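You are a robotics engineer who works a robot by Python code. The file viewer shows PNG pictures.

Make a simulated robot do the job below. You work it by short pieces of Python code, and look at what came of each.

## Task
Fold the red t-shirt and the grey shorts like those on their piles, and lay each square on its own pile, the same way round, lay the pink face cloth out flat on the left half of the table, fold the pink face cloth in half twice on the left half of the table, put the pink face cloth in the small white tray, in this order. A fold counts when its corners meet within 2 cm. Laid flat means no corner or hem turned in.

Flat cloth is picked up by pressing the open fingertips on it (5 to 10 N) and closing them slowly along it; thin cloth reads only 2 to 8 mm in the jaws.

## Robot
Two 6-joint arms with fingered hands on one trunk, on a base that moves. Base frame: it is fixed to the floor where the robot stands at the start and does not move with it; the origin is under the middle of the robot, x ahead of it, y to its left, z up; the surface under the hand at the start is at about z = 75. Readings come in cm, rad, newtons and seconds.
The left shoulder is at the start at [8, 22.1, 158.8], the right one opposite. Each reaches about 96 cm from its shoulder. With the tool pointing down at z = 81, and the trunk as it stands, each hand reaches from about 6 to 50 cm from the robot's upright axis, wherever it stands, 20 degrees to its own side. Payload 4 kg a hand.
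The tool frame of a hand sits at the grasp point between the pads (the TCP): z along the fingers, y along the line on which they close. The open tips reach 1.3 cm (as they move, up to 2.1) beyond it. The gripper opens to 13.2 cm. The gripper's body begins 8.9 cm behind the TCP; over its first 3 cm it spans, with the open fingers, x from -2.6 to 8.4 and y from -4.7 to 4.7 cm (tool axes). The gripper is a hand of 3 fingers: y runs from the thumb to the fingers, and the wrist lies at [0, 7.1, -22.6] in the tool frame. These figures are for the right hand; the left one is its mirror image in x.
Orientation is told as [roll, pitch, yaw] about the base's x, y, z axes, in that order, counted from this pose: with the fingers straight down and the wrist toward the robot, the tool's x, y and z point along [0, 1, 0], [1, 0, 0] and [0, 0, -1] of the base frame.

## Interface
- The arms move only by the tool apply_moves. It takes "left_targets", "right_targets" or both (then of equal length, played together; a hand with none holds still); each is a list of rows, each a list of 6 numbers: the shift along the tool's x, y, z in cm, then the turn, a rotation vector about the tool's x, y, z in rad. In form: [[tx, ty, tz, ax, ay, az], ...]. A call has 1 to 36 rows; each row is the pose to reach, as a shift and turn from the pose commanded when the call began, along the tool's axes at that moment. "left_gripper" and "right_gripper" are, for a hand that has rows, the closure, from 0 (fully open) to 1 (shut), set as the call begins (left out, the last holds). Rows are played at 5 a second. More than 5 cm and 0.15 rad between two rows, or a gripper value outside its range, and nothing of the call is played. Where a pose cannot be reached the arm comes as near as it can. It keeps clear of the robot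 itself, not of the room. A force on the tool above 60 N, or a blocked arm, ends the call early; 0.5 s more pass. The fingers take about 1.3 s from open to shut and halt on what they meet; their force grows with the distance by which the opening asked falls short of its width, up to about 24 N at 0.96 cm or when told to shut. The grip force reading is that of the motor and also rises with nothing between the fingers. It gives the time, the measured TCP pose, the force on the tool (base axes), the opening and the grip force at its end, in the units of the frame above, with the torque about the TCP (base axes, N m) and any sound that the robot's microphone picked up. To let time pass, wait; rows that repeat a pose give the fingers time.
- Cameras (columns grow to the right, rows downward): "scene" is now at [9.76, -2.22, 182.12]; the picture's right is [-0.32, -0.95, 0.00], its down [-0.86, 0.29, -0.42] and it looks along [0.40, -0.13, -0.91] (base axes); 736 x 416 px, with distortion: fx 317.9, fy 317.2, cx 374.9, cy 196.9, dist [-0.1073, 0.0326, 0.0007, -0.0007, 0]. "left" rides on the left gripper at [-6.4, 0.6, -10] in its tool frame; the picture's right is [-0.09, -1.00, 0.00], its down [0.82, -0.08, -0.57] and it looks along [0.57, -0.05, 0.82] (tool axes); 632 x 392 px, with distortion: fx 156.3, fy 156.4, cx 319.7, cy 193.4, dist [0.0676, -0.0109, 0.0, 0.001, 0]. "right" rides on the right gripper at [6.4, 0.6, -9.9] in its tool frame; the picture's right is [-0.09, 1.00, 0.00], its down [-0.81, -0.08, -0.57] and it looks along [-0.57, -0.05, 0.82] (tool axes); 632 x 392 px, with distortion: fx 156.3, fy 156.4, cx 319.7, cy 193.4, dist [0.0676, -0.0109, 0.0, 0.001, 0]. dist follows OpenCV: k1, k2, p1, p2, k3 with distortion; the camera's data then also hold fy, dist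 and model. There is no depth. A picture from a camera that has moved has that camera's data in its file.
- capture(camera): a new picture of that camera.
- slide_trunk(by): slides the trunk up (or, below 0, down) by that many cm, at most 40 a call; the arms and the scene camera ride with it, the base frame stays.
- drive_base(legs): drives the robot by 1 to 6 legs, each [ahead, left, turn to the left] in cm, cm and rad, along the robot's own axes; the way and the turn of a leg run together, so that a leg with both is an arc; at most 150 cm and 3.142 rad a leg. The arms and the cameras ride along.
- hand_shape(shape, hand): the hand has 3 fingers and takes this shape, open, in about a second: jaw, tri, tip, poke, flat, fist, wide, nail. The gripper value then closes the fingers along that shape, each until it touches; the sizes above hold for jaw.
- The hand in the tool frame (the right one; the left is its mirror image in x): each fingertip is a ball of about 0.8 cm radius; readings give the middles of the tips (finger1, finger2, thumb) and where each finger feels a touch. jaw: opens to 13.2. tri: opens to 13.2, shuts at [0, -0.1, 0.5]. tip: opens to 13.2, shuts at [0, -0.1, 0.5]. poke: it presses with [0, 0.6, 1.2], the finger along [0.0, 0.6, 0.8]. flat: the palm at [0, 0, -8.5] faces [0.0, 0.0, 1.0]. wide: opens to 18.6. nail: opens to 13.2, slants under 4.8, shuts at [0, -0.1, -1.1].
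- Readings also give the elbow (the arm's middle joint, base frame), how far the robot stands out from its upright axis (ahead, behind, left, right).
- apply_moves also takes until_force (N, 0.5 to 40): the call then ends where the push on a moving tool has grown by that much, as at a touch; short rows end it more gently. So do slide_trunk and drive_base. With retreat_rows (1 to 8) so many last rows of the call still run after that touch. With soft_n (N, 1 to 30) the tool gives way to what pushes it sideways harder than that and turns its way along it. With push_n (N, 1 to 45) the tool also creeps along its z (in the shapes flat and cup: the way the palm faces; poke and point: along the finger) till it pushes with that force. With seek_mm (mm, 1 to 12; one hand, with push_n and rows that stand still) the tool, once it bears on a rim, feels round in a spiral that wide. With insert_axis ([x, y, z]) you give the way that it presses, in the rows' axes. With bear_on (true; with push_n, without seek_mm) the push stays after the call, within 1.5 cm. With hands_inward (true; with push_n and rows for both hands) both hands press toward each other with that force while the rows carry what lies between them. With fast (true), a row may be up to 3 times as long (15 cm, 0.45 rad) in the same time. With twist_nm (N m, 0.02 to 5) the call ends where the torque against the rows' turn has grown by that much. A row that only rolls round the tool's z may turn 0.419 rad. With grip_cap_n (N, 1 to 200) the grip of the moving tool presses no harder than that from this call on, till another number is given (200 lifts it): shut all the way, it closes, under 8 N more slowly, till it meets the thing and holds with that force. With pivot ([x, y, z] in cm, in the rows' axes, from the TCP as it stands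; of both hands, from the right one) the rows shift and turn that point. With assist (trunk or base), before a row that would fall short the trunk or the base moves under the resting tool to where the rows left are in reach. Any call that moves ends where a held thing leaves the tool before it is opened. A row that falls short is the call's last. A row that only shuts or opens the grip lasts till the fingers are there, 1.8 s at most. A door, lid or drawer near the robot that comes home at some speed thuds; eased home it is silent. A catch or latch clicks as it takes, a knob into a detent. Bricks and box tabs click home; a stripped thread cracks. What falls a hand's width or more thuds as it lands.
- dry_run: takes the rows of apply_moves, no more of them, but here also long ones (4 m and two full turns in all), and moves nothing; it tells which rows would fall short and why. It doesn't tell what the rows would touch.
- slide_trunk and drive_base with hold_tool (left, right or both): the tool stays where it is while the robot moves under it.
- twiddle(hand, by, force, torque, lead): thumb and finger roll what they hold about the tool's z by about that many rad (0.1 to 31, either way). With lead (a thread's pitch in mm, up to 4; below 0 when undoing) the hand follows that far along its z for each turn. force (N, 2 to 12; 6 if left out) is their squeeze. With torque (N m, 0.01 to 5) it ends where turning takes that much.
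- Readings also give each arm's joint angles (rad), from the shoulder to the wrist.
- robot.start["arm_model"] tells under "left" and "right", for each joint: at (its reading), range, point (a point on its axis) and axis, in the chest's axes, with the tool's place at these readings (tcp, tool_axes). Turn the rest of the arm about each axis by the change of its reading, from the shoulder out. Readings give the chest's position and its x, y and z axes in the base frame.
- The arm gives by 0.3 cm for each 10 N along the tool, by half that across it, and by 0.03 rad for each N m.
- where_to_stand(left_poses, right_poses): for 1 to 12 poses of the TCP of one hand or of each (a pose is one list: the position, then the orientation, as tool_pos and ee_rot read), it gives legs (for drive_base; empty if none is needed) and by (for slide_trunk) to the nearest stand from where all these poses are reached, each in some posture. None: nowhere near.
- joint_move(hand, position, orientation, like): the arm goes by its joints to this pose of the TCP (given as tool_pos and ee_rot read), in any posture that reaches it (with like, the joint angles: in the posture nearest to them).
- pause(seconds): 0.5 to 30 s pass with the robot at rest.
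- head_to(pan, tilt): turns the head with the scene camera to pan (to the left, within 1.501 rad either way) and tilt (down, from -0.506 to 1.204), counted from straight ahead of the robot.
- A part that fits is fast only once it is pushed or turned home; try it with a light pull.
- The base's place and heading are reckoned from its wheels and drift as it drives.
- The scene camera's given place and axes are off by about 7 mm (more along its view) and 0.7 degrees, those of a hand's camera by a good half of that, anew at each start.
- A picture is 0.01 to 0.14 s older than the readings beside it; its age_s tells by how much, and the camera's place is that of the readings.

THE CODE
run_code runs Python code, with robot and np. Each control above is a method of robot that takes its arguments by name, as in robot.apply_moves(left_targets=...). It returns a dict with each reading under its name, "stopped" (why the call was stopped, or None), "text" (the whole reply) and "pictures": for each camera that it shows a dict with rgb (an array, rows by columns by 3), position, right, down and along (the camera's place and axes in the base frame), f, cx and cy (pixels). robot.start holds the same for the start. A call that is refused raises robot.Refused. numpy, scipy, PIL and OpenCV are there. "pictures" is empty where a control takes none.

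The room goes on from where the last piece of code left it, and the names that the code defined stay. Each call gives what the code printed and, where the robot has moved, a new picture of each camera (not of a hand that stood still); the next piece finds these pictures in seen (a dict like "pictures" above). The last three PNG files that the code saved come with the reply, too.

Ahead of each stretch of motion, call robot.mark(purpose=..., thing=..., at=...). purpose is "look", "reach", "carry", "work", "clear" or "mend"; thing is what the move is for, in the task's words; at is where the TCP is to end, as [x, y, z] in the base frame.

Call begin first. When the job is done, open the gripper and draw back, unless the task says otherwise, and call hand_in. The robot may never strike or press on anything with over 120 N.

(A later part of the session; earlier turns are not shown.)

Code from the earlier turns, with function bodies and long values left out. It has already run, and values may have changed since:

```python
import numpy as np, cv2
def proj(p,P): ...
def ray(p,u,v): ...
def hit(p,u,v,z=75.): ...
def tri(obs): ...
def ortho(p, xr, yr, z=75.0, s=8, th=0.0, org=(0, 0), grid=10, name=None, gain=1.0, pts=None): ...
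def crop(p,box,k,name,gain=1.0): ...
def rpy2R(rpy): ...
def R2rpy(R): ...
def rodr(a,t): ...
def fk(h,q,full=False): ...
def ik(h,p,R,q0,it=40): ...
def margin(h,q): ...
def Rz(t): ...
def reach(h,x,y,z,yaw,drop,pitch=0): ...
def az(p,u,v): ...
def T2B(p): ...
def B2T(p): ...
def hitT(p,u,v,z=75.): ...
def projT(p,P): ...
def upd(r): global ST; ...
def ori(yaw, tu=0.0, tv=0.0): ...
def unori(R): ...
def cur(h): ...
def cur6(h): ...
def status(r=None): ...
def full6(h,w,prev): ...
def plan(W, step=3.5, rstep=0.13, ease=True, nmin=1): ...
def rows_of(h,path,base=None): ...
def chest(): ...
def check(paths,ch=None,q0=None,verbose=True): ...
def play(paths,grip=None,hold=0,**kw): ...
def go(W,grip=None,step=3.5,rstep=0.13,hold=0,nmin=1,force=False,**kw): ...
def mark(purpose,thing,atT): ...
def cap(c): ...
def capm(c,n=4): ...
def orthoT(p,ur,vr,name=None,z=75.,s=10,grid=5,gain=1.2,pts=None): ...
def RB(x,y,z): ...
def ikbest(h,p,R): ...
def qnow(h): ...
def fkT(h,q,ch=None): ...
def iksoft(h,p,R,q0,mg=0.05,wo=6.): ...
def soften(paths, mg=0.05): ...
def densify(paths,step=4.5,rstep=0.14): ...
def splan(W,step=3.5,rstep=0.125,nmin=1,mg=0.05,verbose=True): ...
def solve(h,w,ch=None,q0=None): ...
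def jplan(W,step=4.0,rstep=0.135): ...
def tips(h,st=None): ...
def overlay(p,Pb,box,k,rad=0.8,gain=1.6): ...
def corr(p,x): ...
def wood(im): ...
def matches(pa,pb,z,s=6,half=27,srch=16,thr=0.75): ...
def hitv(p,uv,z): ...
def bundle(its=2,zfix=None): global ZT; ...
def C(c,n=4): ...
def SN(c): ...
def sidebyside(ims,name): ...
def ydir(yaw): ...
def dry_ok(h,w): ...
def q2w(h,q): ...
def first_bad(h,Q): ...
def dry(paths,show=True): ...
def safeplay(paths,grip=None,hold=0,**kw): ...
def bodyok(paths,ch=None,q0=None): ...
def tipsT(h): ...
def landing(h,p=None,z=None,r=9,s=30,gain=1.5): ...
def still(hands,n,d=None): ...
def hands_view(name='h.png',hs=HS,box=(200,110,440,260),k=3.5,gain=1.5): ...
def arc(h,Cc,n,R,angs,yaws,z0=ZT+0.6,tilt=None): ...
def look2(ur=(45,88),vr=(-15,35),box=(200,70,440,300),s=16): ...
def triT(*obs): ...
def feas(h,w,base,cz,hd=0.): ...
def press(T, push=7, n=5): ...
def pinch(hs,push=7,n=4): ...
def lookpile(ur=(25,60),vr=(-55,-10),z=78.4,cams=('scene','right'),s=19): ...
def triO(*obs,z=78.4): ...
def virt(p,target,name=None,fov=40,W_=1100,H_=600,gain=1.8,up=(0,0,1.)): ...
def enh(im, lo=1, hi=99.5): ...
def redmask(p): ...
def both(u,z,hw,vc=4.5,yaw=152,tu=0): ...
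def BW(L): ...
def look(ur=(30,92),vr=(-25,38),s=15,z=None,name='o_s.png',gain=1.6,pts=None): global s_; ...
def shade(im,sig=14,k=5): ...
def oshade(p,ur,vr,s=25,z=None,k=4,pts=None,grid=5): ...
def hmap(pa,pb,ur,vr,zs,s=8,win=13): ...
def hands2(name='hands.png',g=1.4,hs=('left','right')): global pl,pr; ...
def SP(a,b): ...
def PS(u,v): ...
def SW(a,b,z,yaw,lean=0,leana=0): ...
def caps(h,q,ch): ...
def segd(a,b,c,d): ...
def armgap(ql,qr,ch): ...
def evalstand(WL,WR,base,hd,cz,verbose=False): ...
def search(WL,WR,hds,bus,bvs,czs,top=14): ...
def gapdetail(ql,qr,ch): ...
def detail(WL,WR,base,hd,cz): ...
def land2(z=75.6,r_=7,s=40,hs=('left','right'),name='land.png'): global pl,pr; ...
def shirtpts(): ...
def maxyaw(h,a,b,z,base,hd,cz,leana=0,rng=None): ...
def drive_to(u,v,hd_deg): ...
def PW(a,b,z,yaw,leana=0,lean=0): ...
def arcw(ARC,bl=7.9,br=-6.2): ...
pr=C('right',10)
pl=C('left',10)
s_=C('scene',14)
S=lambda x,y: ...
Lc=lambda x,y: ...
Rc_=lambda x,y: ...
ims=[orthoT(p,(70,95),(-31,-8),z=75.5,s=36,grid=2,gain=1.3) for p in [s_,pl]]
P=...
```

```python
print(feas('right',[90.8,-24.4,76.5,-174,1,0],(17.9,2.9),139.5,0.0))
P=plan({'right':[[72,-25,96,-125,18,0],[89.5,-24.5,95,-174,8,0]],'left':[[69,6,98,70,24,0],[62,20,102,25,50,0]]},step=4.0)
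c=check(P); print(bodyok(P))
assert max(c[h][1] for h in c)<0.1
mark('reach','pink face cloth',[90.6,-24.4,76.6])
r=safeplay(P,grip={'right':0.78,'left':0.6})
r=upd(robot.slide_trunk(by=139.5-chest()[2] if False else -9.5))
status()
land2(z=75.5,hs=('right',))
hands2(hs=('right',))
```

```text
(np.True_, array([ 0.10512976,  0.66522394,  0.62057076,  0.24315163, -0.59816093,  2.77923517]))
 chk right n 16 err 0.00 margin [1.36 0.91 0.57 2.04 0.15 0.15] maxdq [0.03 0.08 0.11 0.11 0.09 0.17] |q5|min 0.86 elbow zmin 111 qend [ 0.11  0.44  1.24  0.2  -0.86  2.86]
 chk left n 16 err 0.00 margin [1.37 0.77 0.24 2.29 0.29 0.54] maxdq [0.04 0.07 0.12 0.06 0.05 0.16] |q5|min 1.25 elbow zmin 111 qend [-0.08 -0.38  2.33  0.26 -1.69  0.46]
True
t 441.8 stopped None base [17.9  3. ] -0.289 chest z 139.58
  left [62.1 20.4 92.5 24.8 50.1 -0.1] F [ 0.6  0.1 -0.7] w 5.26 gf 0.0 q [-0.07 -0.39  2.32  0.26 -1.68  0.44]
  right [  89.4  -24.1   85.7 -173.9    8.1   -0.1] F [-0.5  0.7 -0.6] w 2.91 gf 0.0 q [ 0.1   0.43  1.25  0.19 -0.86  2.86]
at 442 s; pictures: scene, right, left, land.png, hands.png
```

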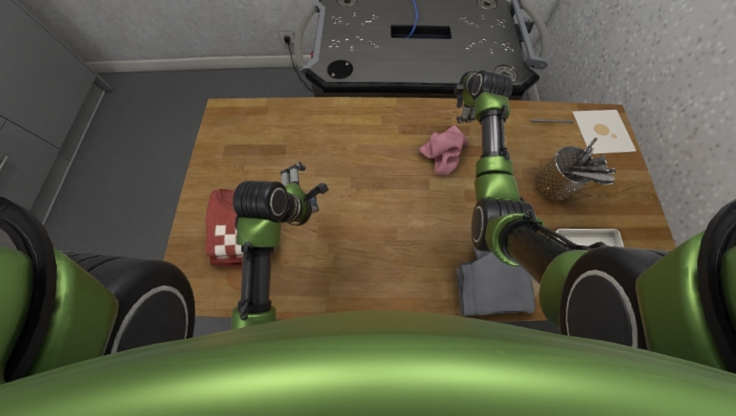

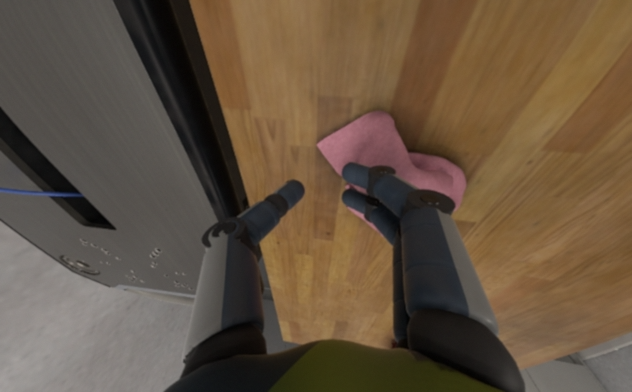

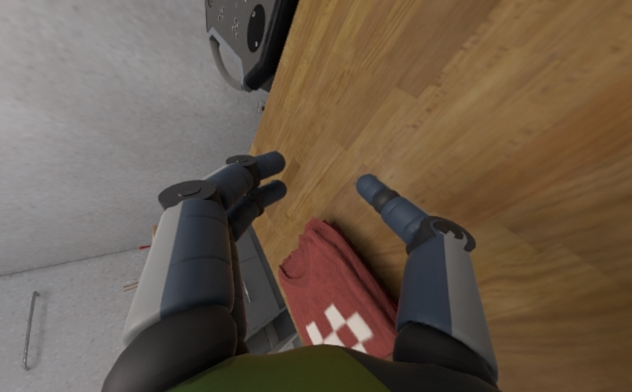

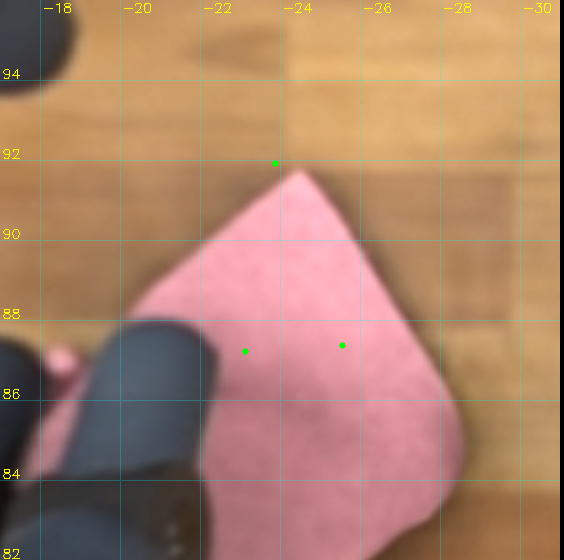

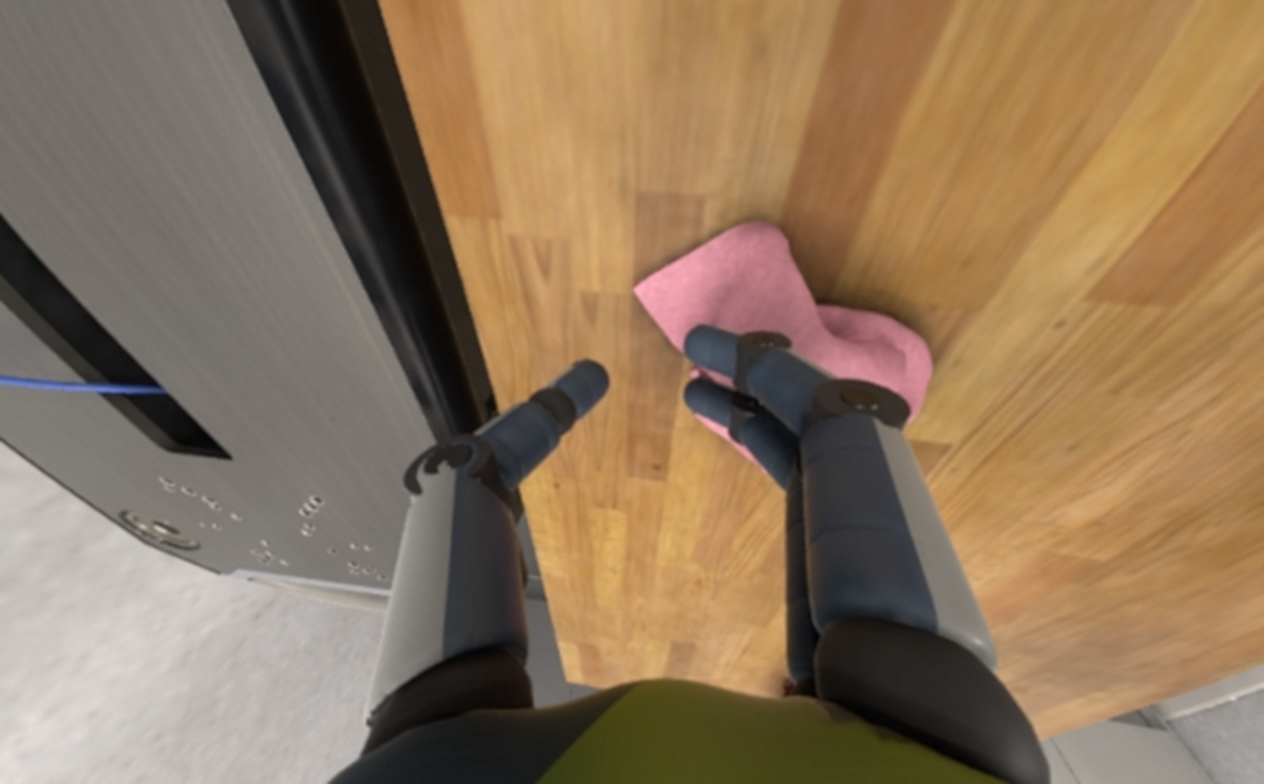

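```python
P=plan({'right':[[90.6,-24.0,80.5,-174,2,0],[90.6,-24.0,77.3,-174,1,0]]},step=2.0)
r=safeplay(P)
r=press({'right':[90.6,-24.0,77.0,-174,1,0]},push=6)
status()
r=pinch(['right'],push=6)
status()
hands2(hs=('right',))
```

```text
t 444.9 stopped None base [17.9  3. ] -0.289 chest z 139.73
  left [62.  20.3 92.3 24.8 50.1 -0.1] F [0.5 0.2 0. ] w 5.26 gf 0.0 q [-0.07 -0.39  2.31  0.26 -1.68  0.44]
  right [  90.6  -24.    76.8 -174.3    1.2   -0. ] F [-0.7  0.6  5.9] w 2.93 gf 0.1 q [ 0.09  0.64  0.66  0.22 -0.61  2.81]
after slow close {'right': 0.0}
t 447.4 stopped None base [17.9  3. ] -0.289 chest z 139.72
  left [62.1 20.3 92.3 24.8 50.1 -0.1] F [ 0.5  0.2 -0.4] w 5.26 gf 0.0 q [-0.07 -0.39  2.32  0.26 -1.68  0.44]
  right [  90.7  -24.    76.6 -174.4    1.3    0.1] F [-0.5 -0.3  4. ] w 0.0 gf 24.1 q [ 0.09  0.64  0.67  0.22 -0.6   2.81]
at 448 s; pictures: scene, right, hands.png
```

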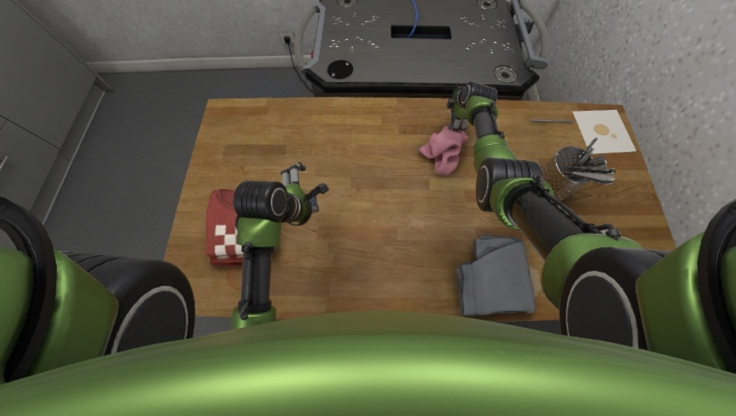

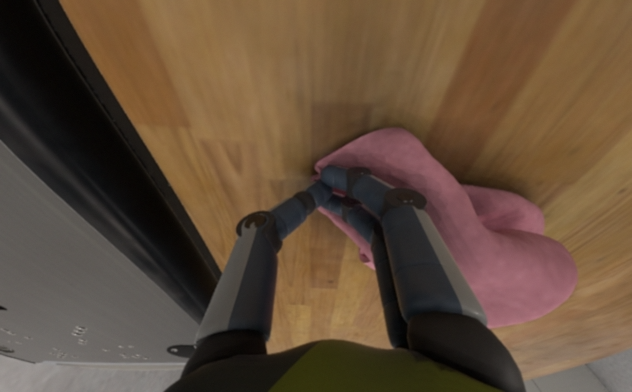

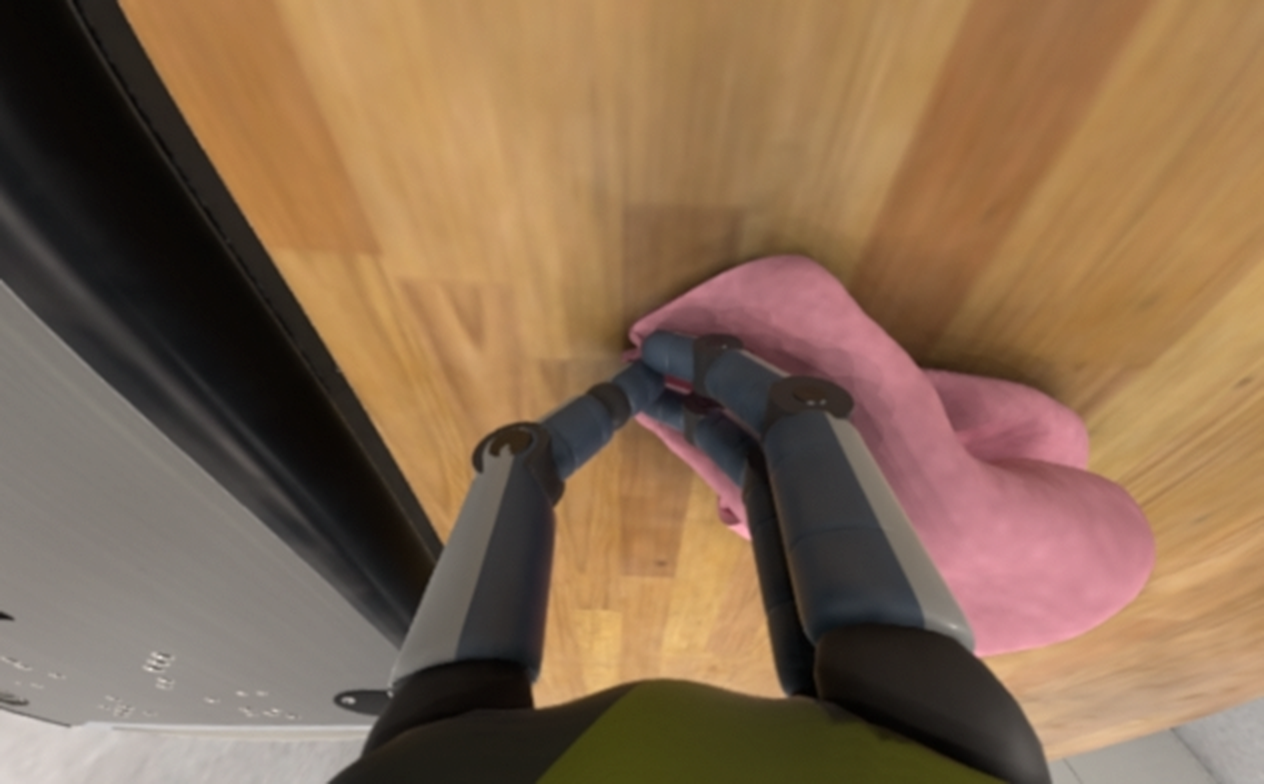

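```python
mark('carry','pink face cloth',[72,-2,120])
P=plan({'right':[[90.0,-23.8,81,-174,3,0],[86,-21,92,-160,10,0]]},step=2.5)
c=check(P)
r=safeplay(P)
status()
hands2(hs=('right',))
s_=C('scene')
crop(s_,(380,60,540,220),6,'c1.png',1.4)
```

```text
chk right n 9 err 0.01 margin [1.77 1.5  0.7  2.54 0.91 0.15] maxdq [0.   0.05 0.15 0.04 0.08 0.05] |q5|min 0.60 elbow zmin 106 qend [ 0.08  0.35  1.56  0.32 -1.1   2.66]
t 449.9 stopped None base [17.9  3. ] -0.289 chest z 139.58
  left [62.1 20.3 92.3 24.8 50.1 -0.1] F [ 0.9 -0.8 -0.1] w 5.26 gf 0.0 q [-0.07 -0.39  2.32  0.26 -1.68  0.44]
  right [  85.8  -21.    91.8 -159.7   10.    -0.4] F [-0.3 -0.9 -0.1] w 0.0 gf 24.0 q [ 0.08  0.33  1.57  0.32 -1.09  2.66]
at 450 s; pictures: scene, right, hands.png, c1.png
```

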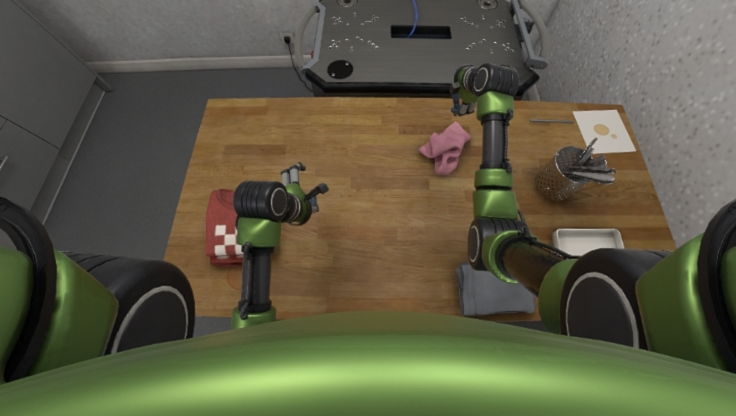

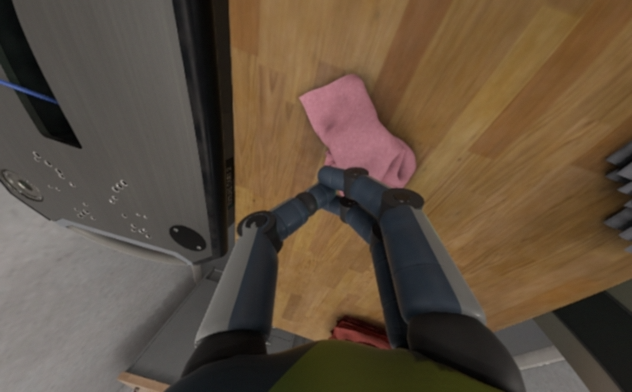

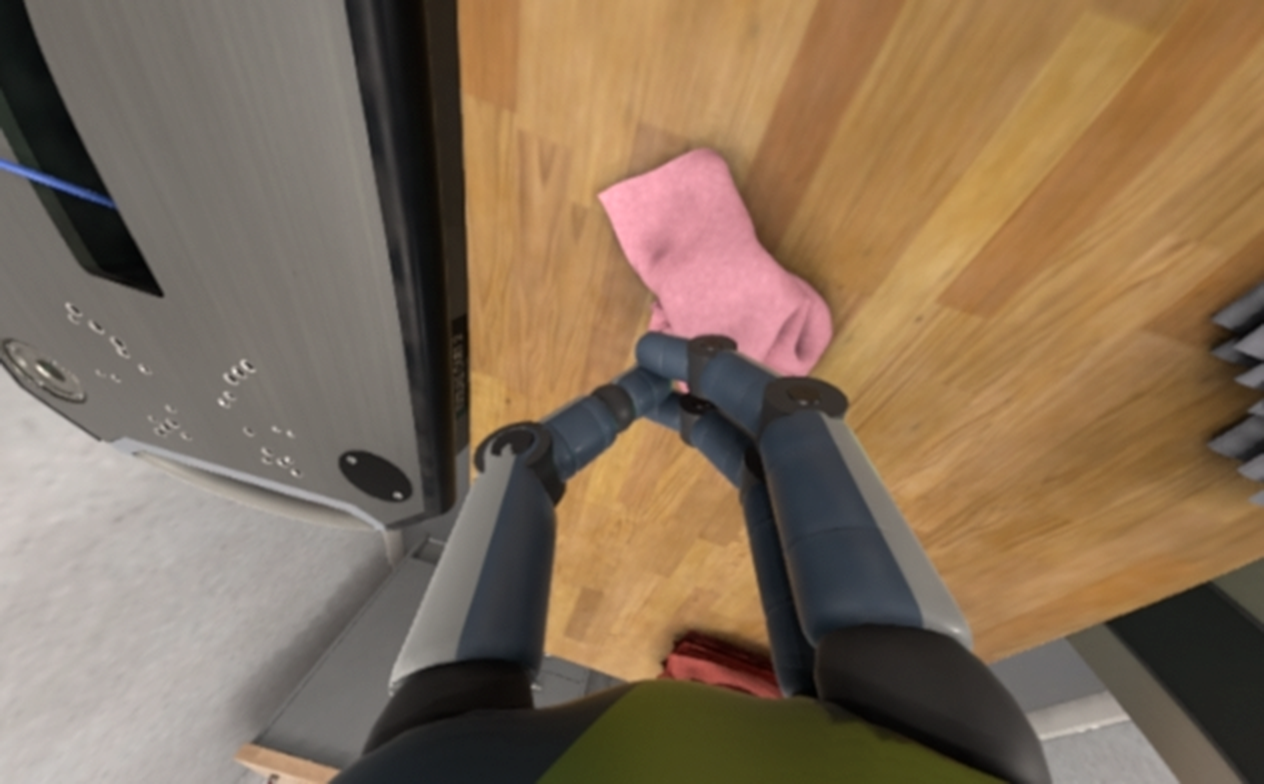

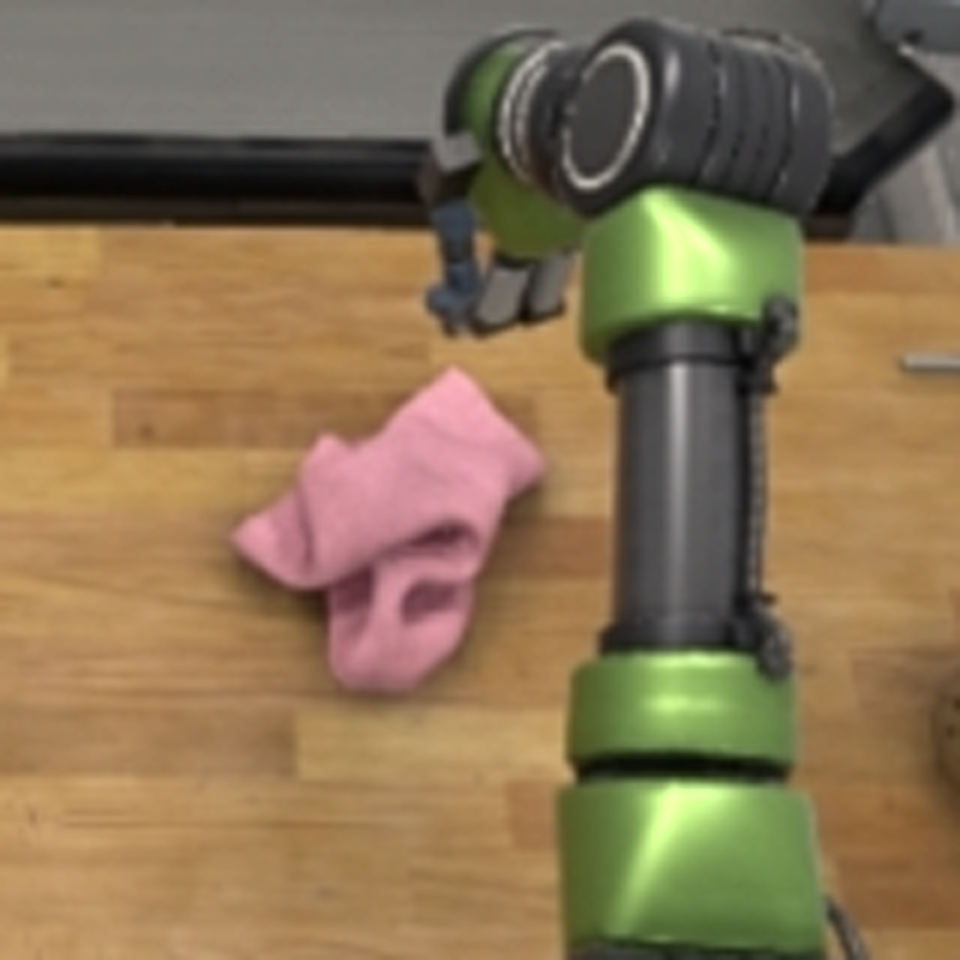

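```python
ims=[orthoT(p,(76,98),(-33,-12),z=75.5,s=36,grid=2,gain=1.3) for p in [s_,pr]]
sidebyside(ims,'sbs.png')
virt(pr,[87,-24,76.5],'v1.png',fov=50,W_=1000,H_=800)
```

```text
at 450 s; pictures: sbs.png, v1.png
```

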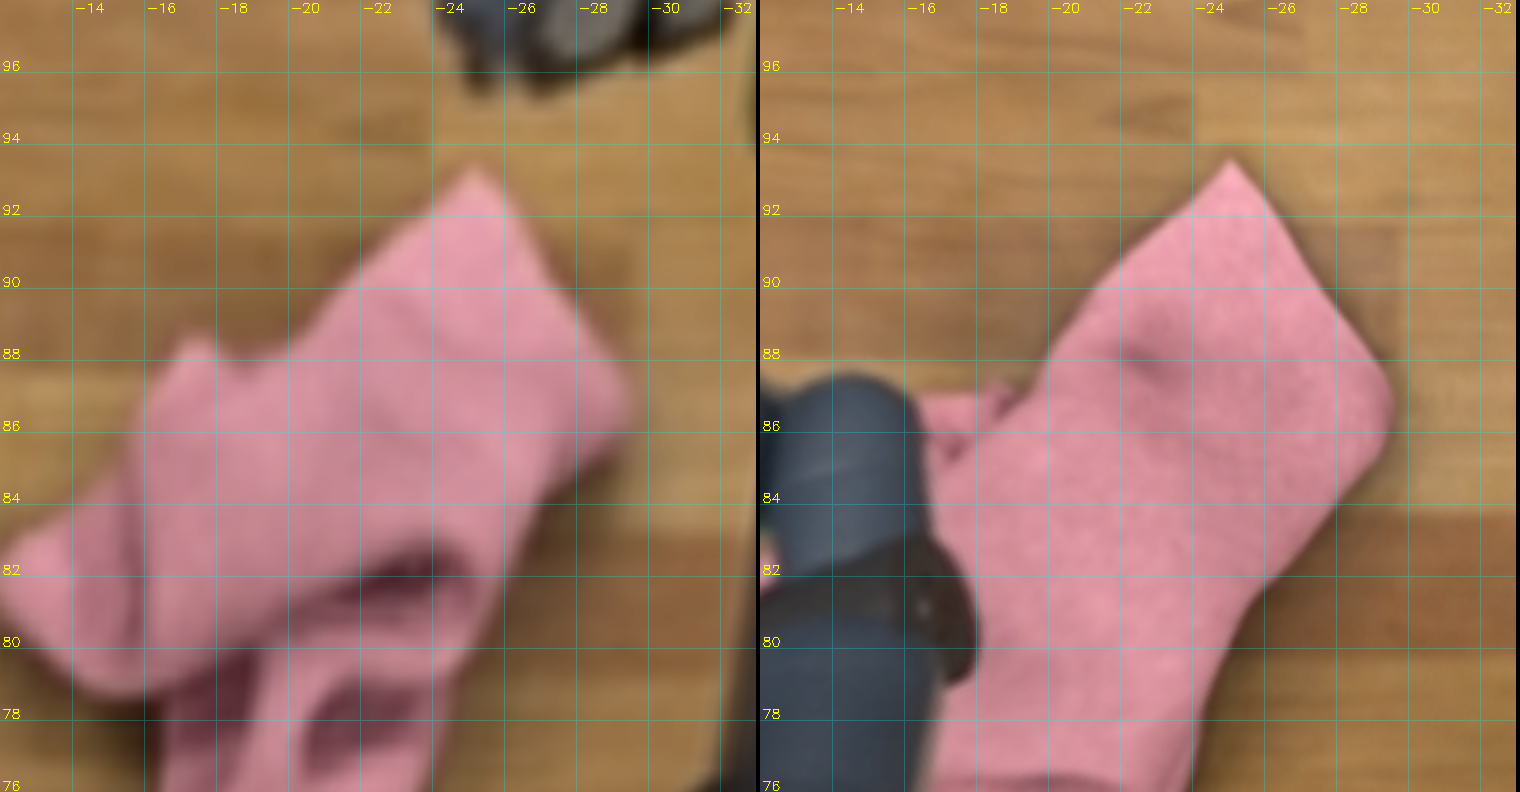

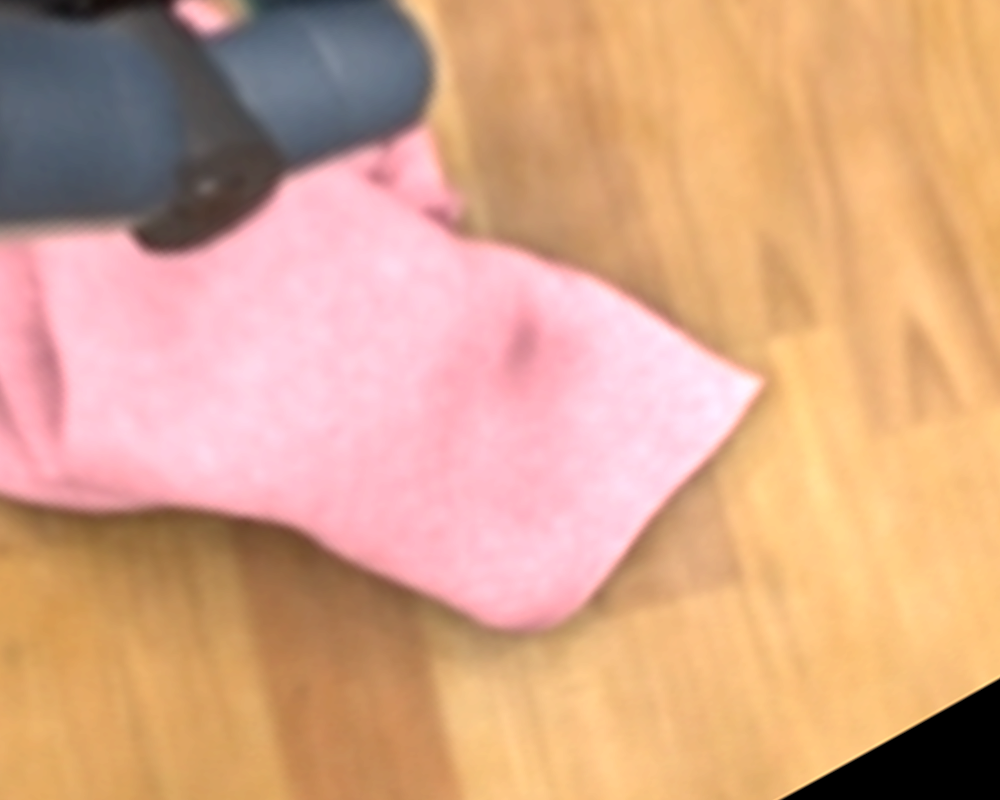

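```python
mark('mend','pink face cloth',[89.4,-25,76.6])
P=plan({'right':[[89.0,-24.6,83,-175,3,0],[89.4,-24.95,77.4,-177,1,0]]},step=2.5)
c=check(P)
r=safeplay(P,grip={'right':0.70})
r=press({'right':[89.4,-24.95,77.0,-177,1,0]},push=7)
status(); print(tipsT('right'))
hands2(hs=('right',),name='h0.png')
r=pinch(['right'],push=7)
status()
hands2(hs=('right',))
virt(pr,[89.4,-25,77],'v1.png',fov=45,W_=1000,H_=700)
```

```text
chk right n 8 err 0.00 margin [1.76 1.51 0.78 2.56 0.93 0.11] maxdq [0.01 0.04 0.12 0.04 0.07 0.06] |q5|min 0.69 elbow zmin 106 qend [ 0.11  0.57  0.82  0.17 -0.69  2.89]
t 453.2 stopped None base [17.9  3. ] -0.289 chest z 139.66
  left [62.  20.3 92.3 24.8 50.1 -0.1] F [-0.6 -0.8  0.1] w 5.26 gf 0.1 q [-0.07 -0.39  2.31  0.26 -1.68  0.44]
  right [  89.4  -24.9   76.9 -176.9    0.4   -0.2] F [-1.5  0.3  6.6] w 4.07 gf 0.0 q [ 0.1   0.59  0.76  0.17 -0.65  2.88]
[[ 86.66613733 -26.30088431  76.42519563]
 [ 86.43605888 -23.90999746  76.38489687]
 [ 92.15956966 -24.75943769  76.56922187]]
after slow close {'right': 1.29}
t 455.6 stopped None base [17.9  3. ] -0.289 chest z 139.66
  left [62.  20.3 92.3 24.8 50.1 -0.1] F [1.  0.4 0.2] w 5.26 gf 0.0 q [-0.07 -0.39  2.31  0.26 -1.68  0.44]
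  right [  89.6  -25.    76.8 -176.8    0.8   -0.3] F [-1.3 -0.1  7.4] w 0.0 gf 0.1 q [ 0.1   0.59  0.76  0.17 -0.65  2.88]
at 456 s; pictures: scene, right, h0.png, hands.png, v1.png
```

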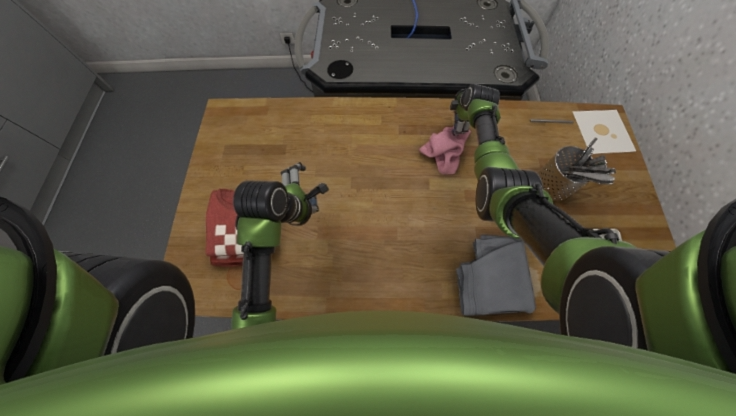

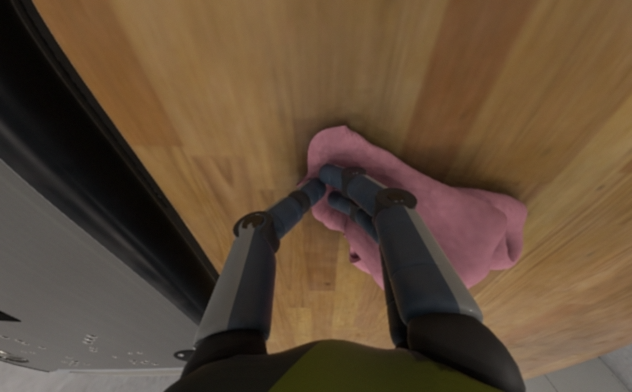

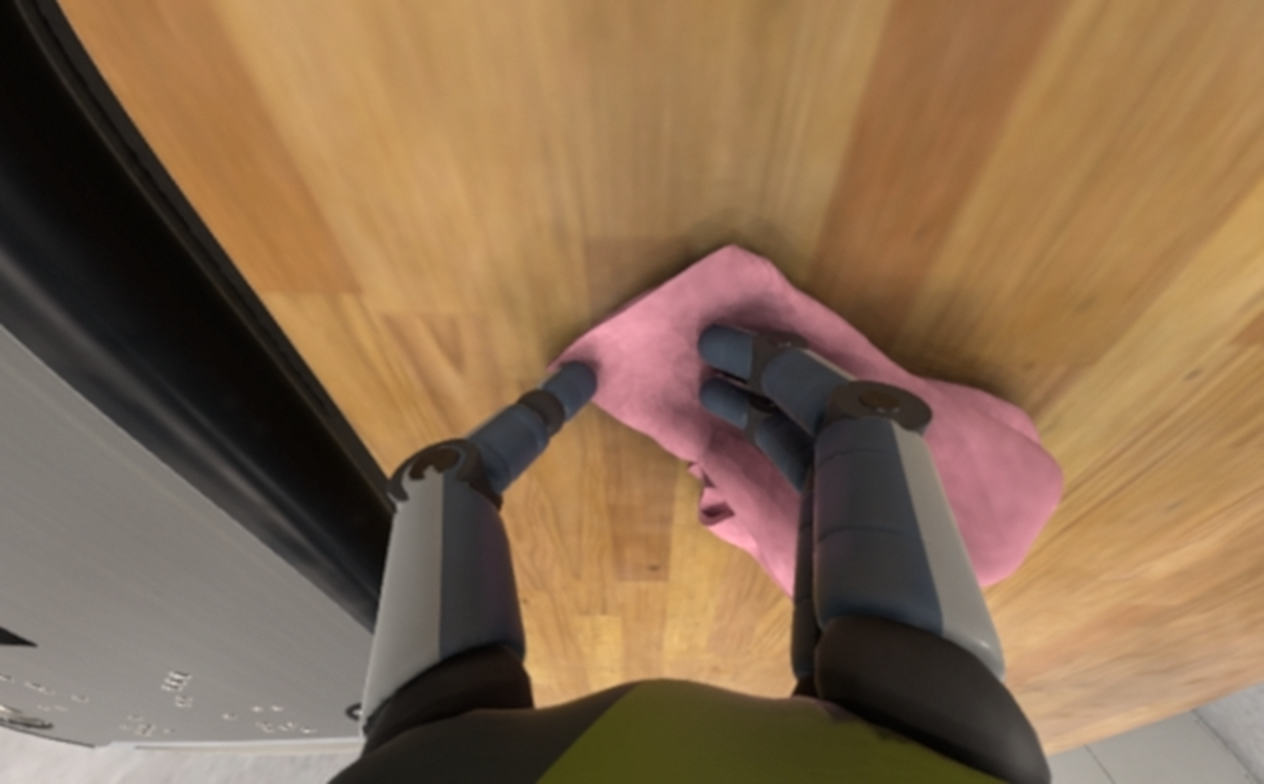

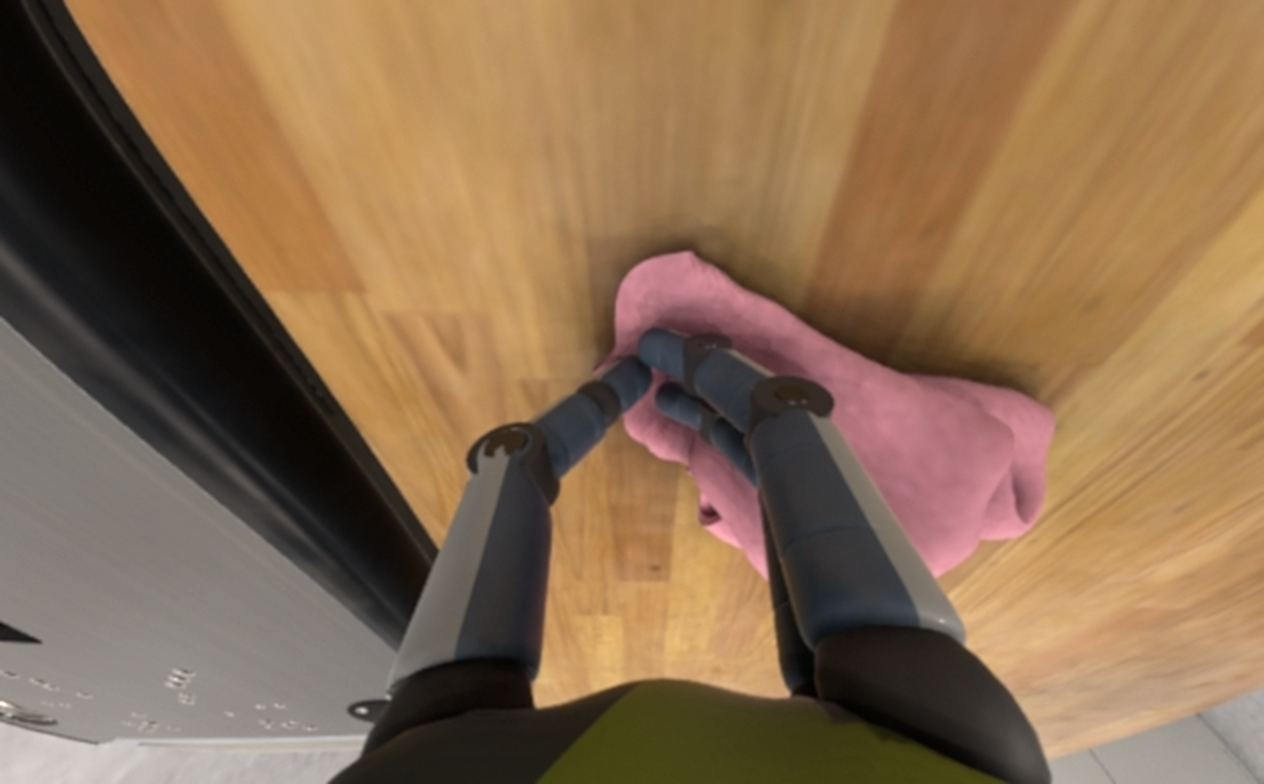

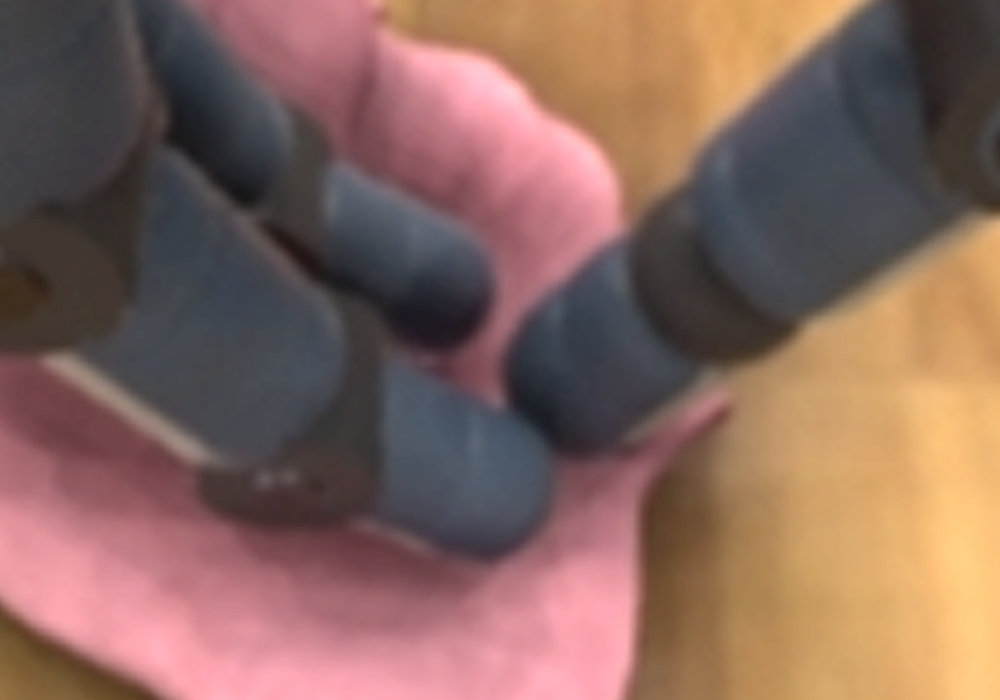

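```python
hands2(hs=('right',))
virt(pr,[89.4,-25,77],'v1.png',fov=45,W_=1000,H_=700)
import dis,io
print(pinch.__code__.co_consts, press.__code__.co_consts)
print(r['text'][-1800:] if r is not None and isinstance(r,dict) else r)
```

```text
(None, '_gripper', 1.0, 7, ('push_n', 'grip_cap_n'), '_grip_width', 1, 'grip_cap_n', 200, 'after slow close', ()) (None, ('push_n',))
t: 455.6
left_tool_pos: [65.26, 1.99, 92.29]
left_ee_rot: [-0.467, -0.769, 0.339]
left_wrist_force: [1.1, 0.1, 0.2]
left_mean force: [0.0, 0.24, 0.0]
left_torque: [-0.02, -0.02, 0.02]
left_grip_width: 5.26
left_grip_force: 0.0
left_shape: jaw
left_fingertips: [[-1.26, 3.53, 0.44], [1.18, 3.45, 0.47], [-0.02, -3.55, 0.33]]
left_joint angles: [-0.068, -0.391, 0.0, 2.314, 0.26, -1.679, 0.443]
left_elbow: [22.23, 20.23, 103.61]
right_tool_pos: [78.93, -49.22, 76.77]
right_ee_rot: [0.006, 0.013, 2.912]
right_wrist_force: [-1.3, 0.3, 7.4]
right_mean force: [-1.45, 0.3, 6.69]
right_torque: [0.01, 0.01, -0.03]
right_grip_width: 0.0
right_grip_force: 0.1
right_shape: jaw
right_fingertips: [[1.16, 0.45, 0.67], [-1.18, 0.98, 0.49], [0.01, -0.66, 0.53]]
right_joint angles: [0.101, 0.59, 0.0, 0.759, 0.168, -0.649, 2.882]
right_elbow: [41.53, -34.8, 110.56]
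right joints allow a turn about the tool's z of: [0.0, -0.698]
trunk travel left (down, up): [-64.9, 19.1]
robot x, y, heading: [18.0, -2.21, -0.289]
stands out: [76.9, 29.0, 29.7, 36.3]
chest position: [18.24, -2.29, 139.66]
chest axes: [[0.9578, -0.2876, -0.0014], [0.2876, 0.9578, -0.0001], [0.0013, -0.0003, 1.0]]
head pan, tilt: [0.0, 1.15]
at 456 s; pictures: hands.png, v1.png
```

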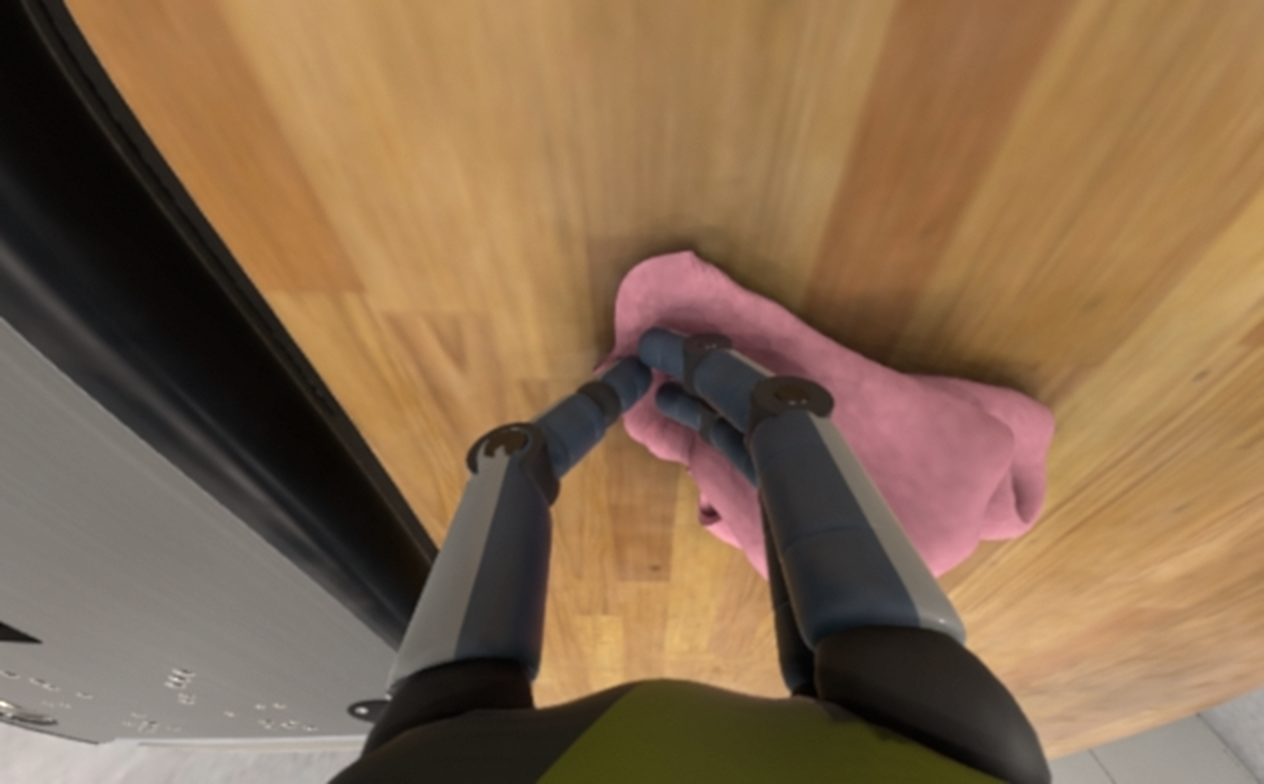

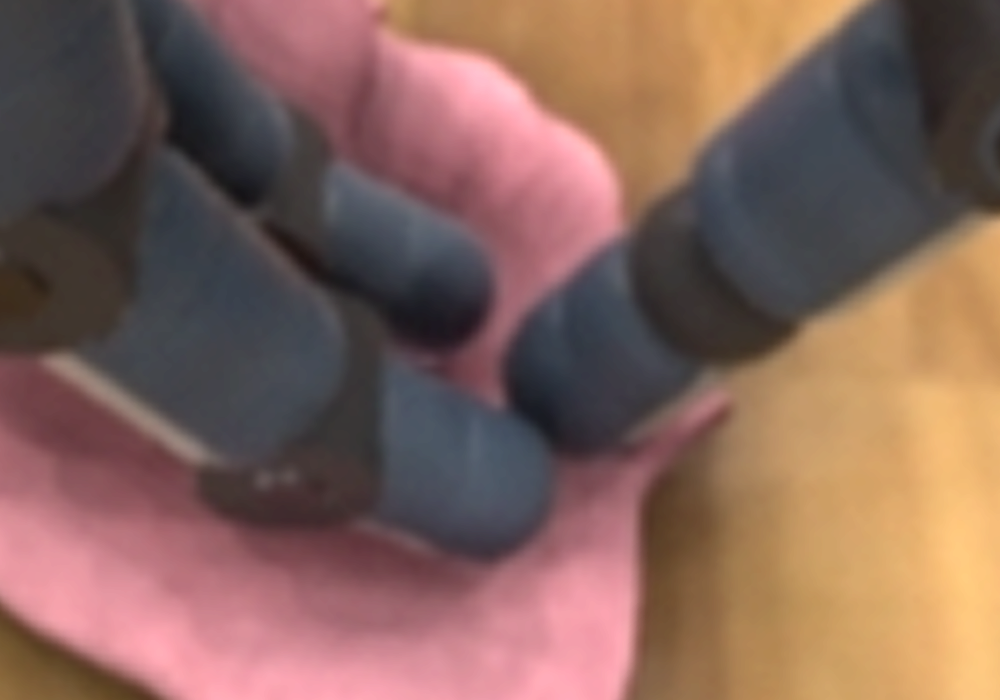

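```python
r=upd(robot.apply_moves(right_targets=[[0]*6]*3,right_gripper=1.0,grip_cap_n=200))
status(); print(r['right_fingertips'], [k for k in r if 'touch' in k])
hands2(hs=('right',)); virt(pr,[89.4,-25,77],'v0.png',fov=45,W_=1000,H_=700)
P=plan({'right':[[89.4,-24.9,80.0,-176,1,0]]},step=0.8)
r=safeplay(P)
status(); print(r['right_fingertips'])
hands2(hs=('right',)); virt(pr,[89.4,-25,79],'v1.png',fov=55,W_=1000,H_=700)
```

```text
t 456.8 stopped None base [17.9  3. ] -0.289 chest z 139.65
  left [62.  20.3 92.3 24.8 50.1 -0.1] F [ 0.1 -0.7  0.7] w 5.26 gf 0.0 q [-0.07 -0.39  2.32  0.26 -1.68  0.44]
  right [  89.4  -25.    76.6 -176.8    0.7   -0.3] F [-1.5 -0.   3.2] w 0.0 gf 23.8 q [ 0.1   0.59  0.76  0.17 -0.65  2.88]
[[1.23, 0.06, 0.46], [-1.18, 0.23, 0.31], [-0.01, -0.04, 0.15]] []
t 458.6 stopped None base [17.9  3. ] -0.289 chest z 139.69
  left [62.1 20.3 92.3 24.8 50.1 -0.1] F [-0.7 -0.8  0.1] w 5.26 gf 0.0 q [-0.07 -0.39  2.32  0.26 -1.68  0.44]
  right [  89.4  -24.9   79.9 -176.4    1.     0.2] F [-0.3  1.1  0.4] w 0.0 gf 23.6 q [ 0.1   0.54  0.93  0.17 -0.77  2.89]
[[1.16, 0.19, 0.5], [-1.23, 0.29, 0.41], [-0.01, -0.2, 0.2]]
at 459 s; pictures: scene, right, v0.png, hands.png, v1.png
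```

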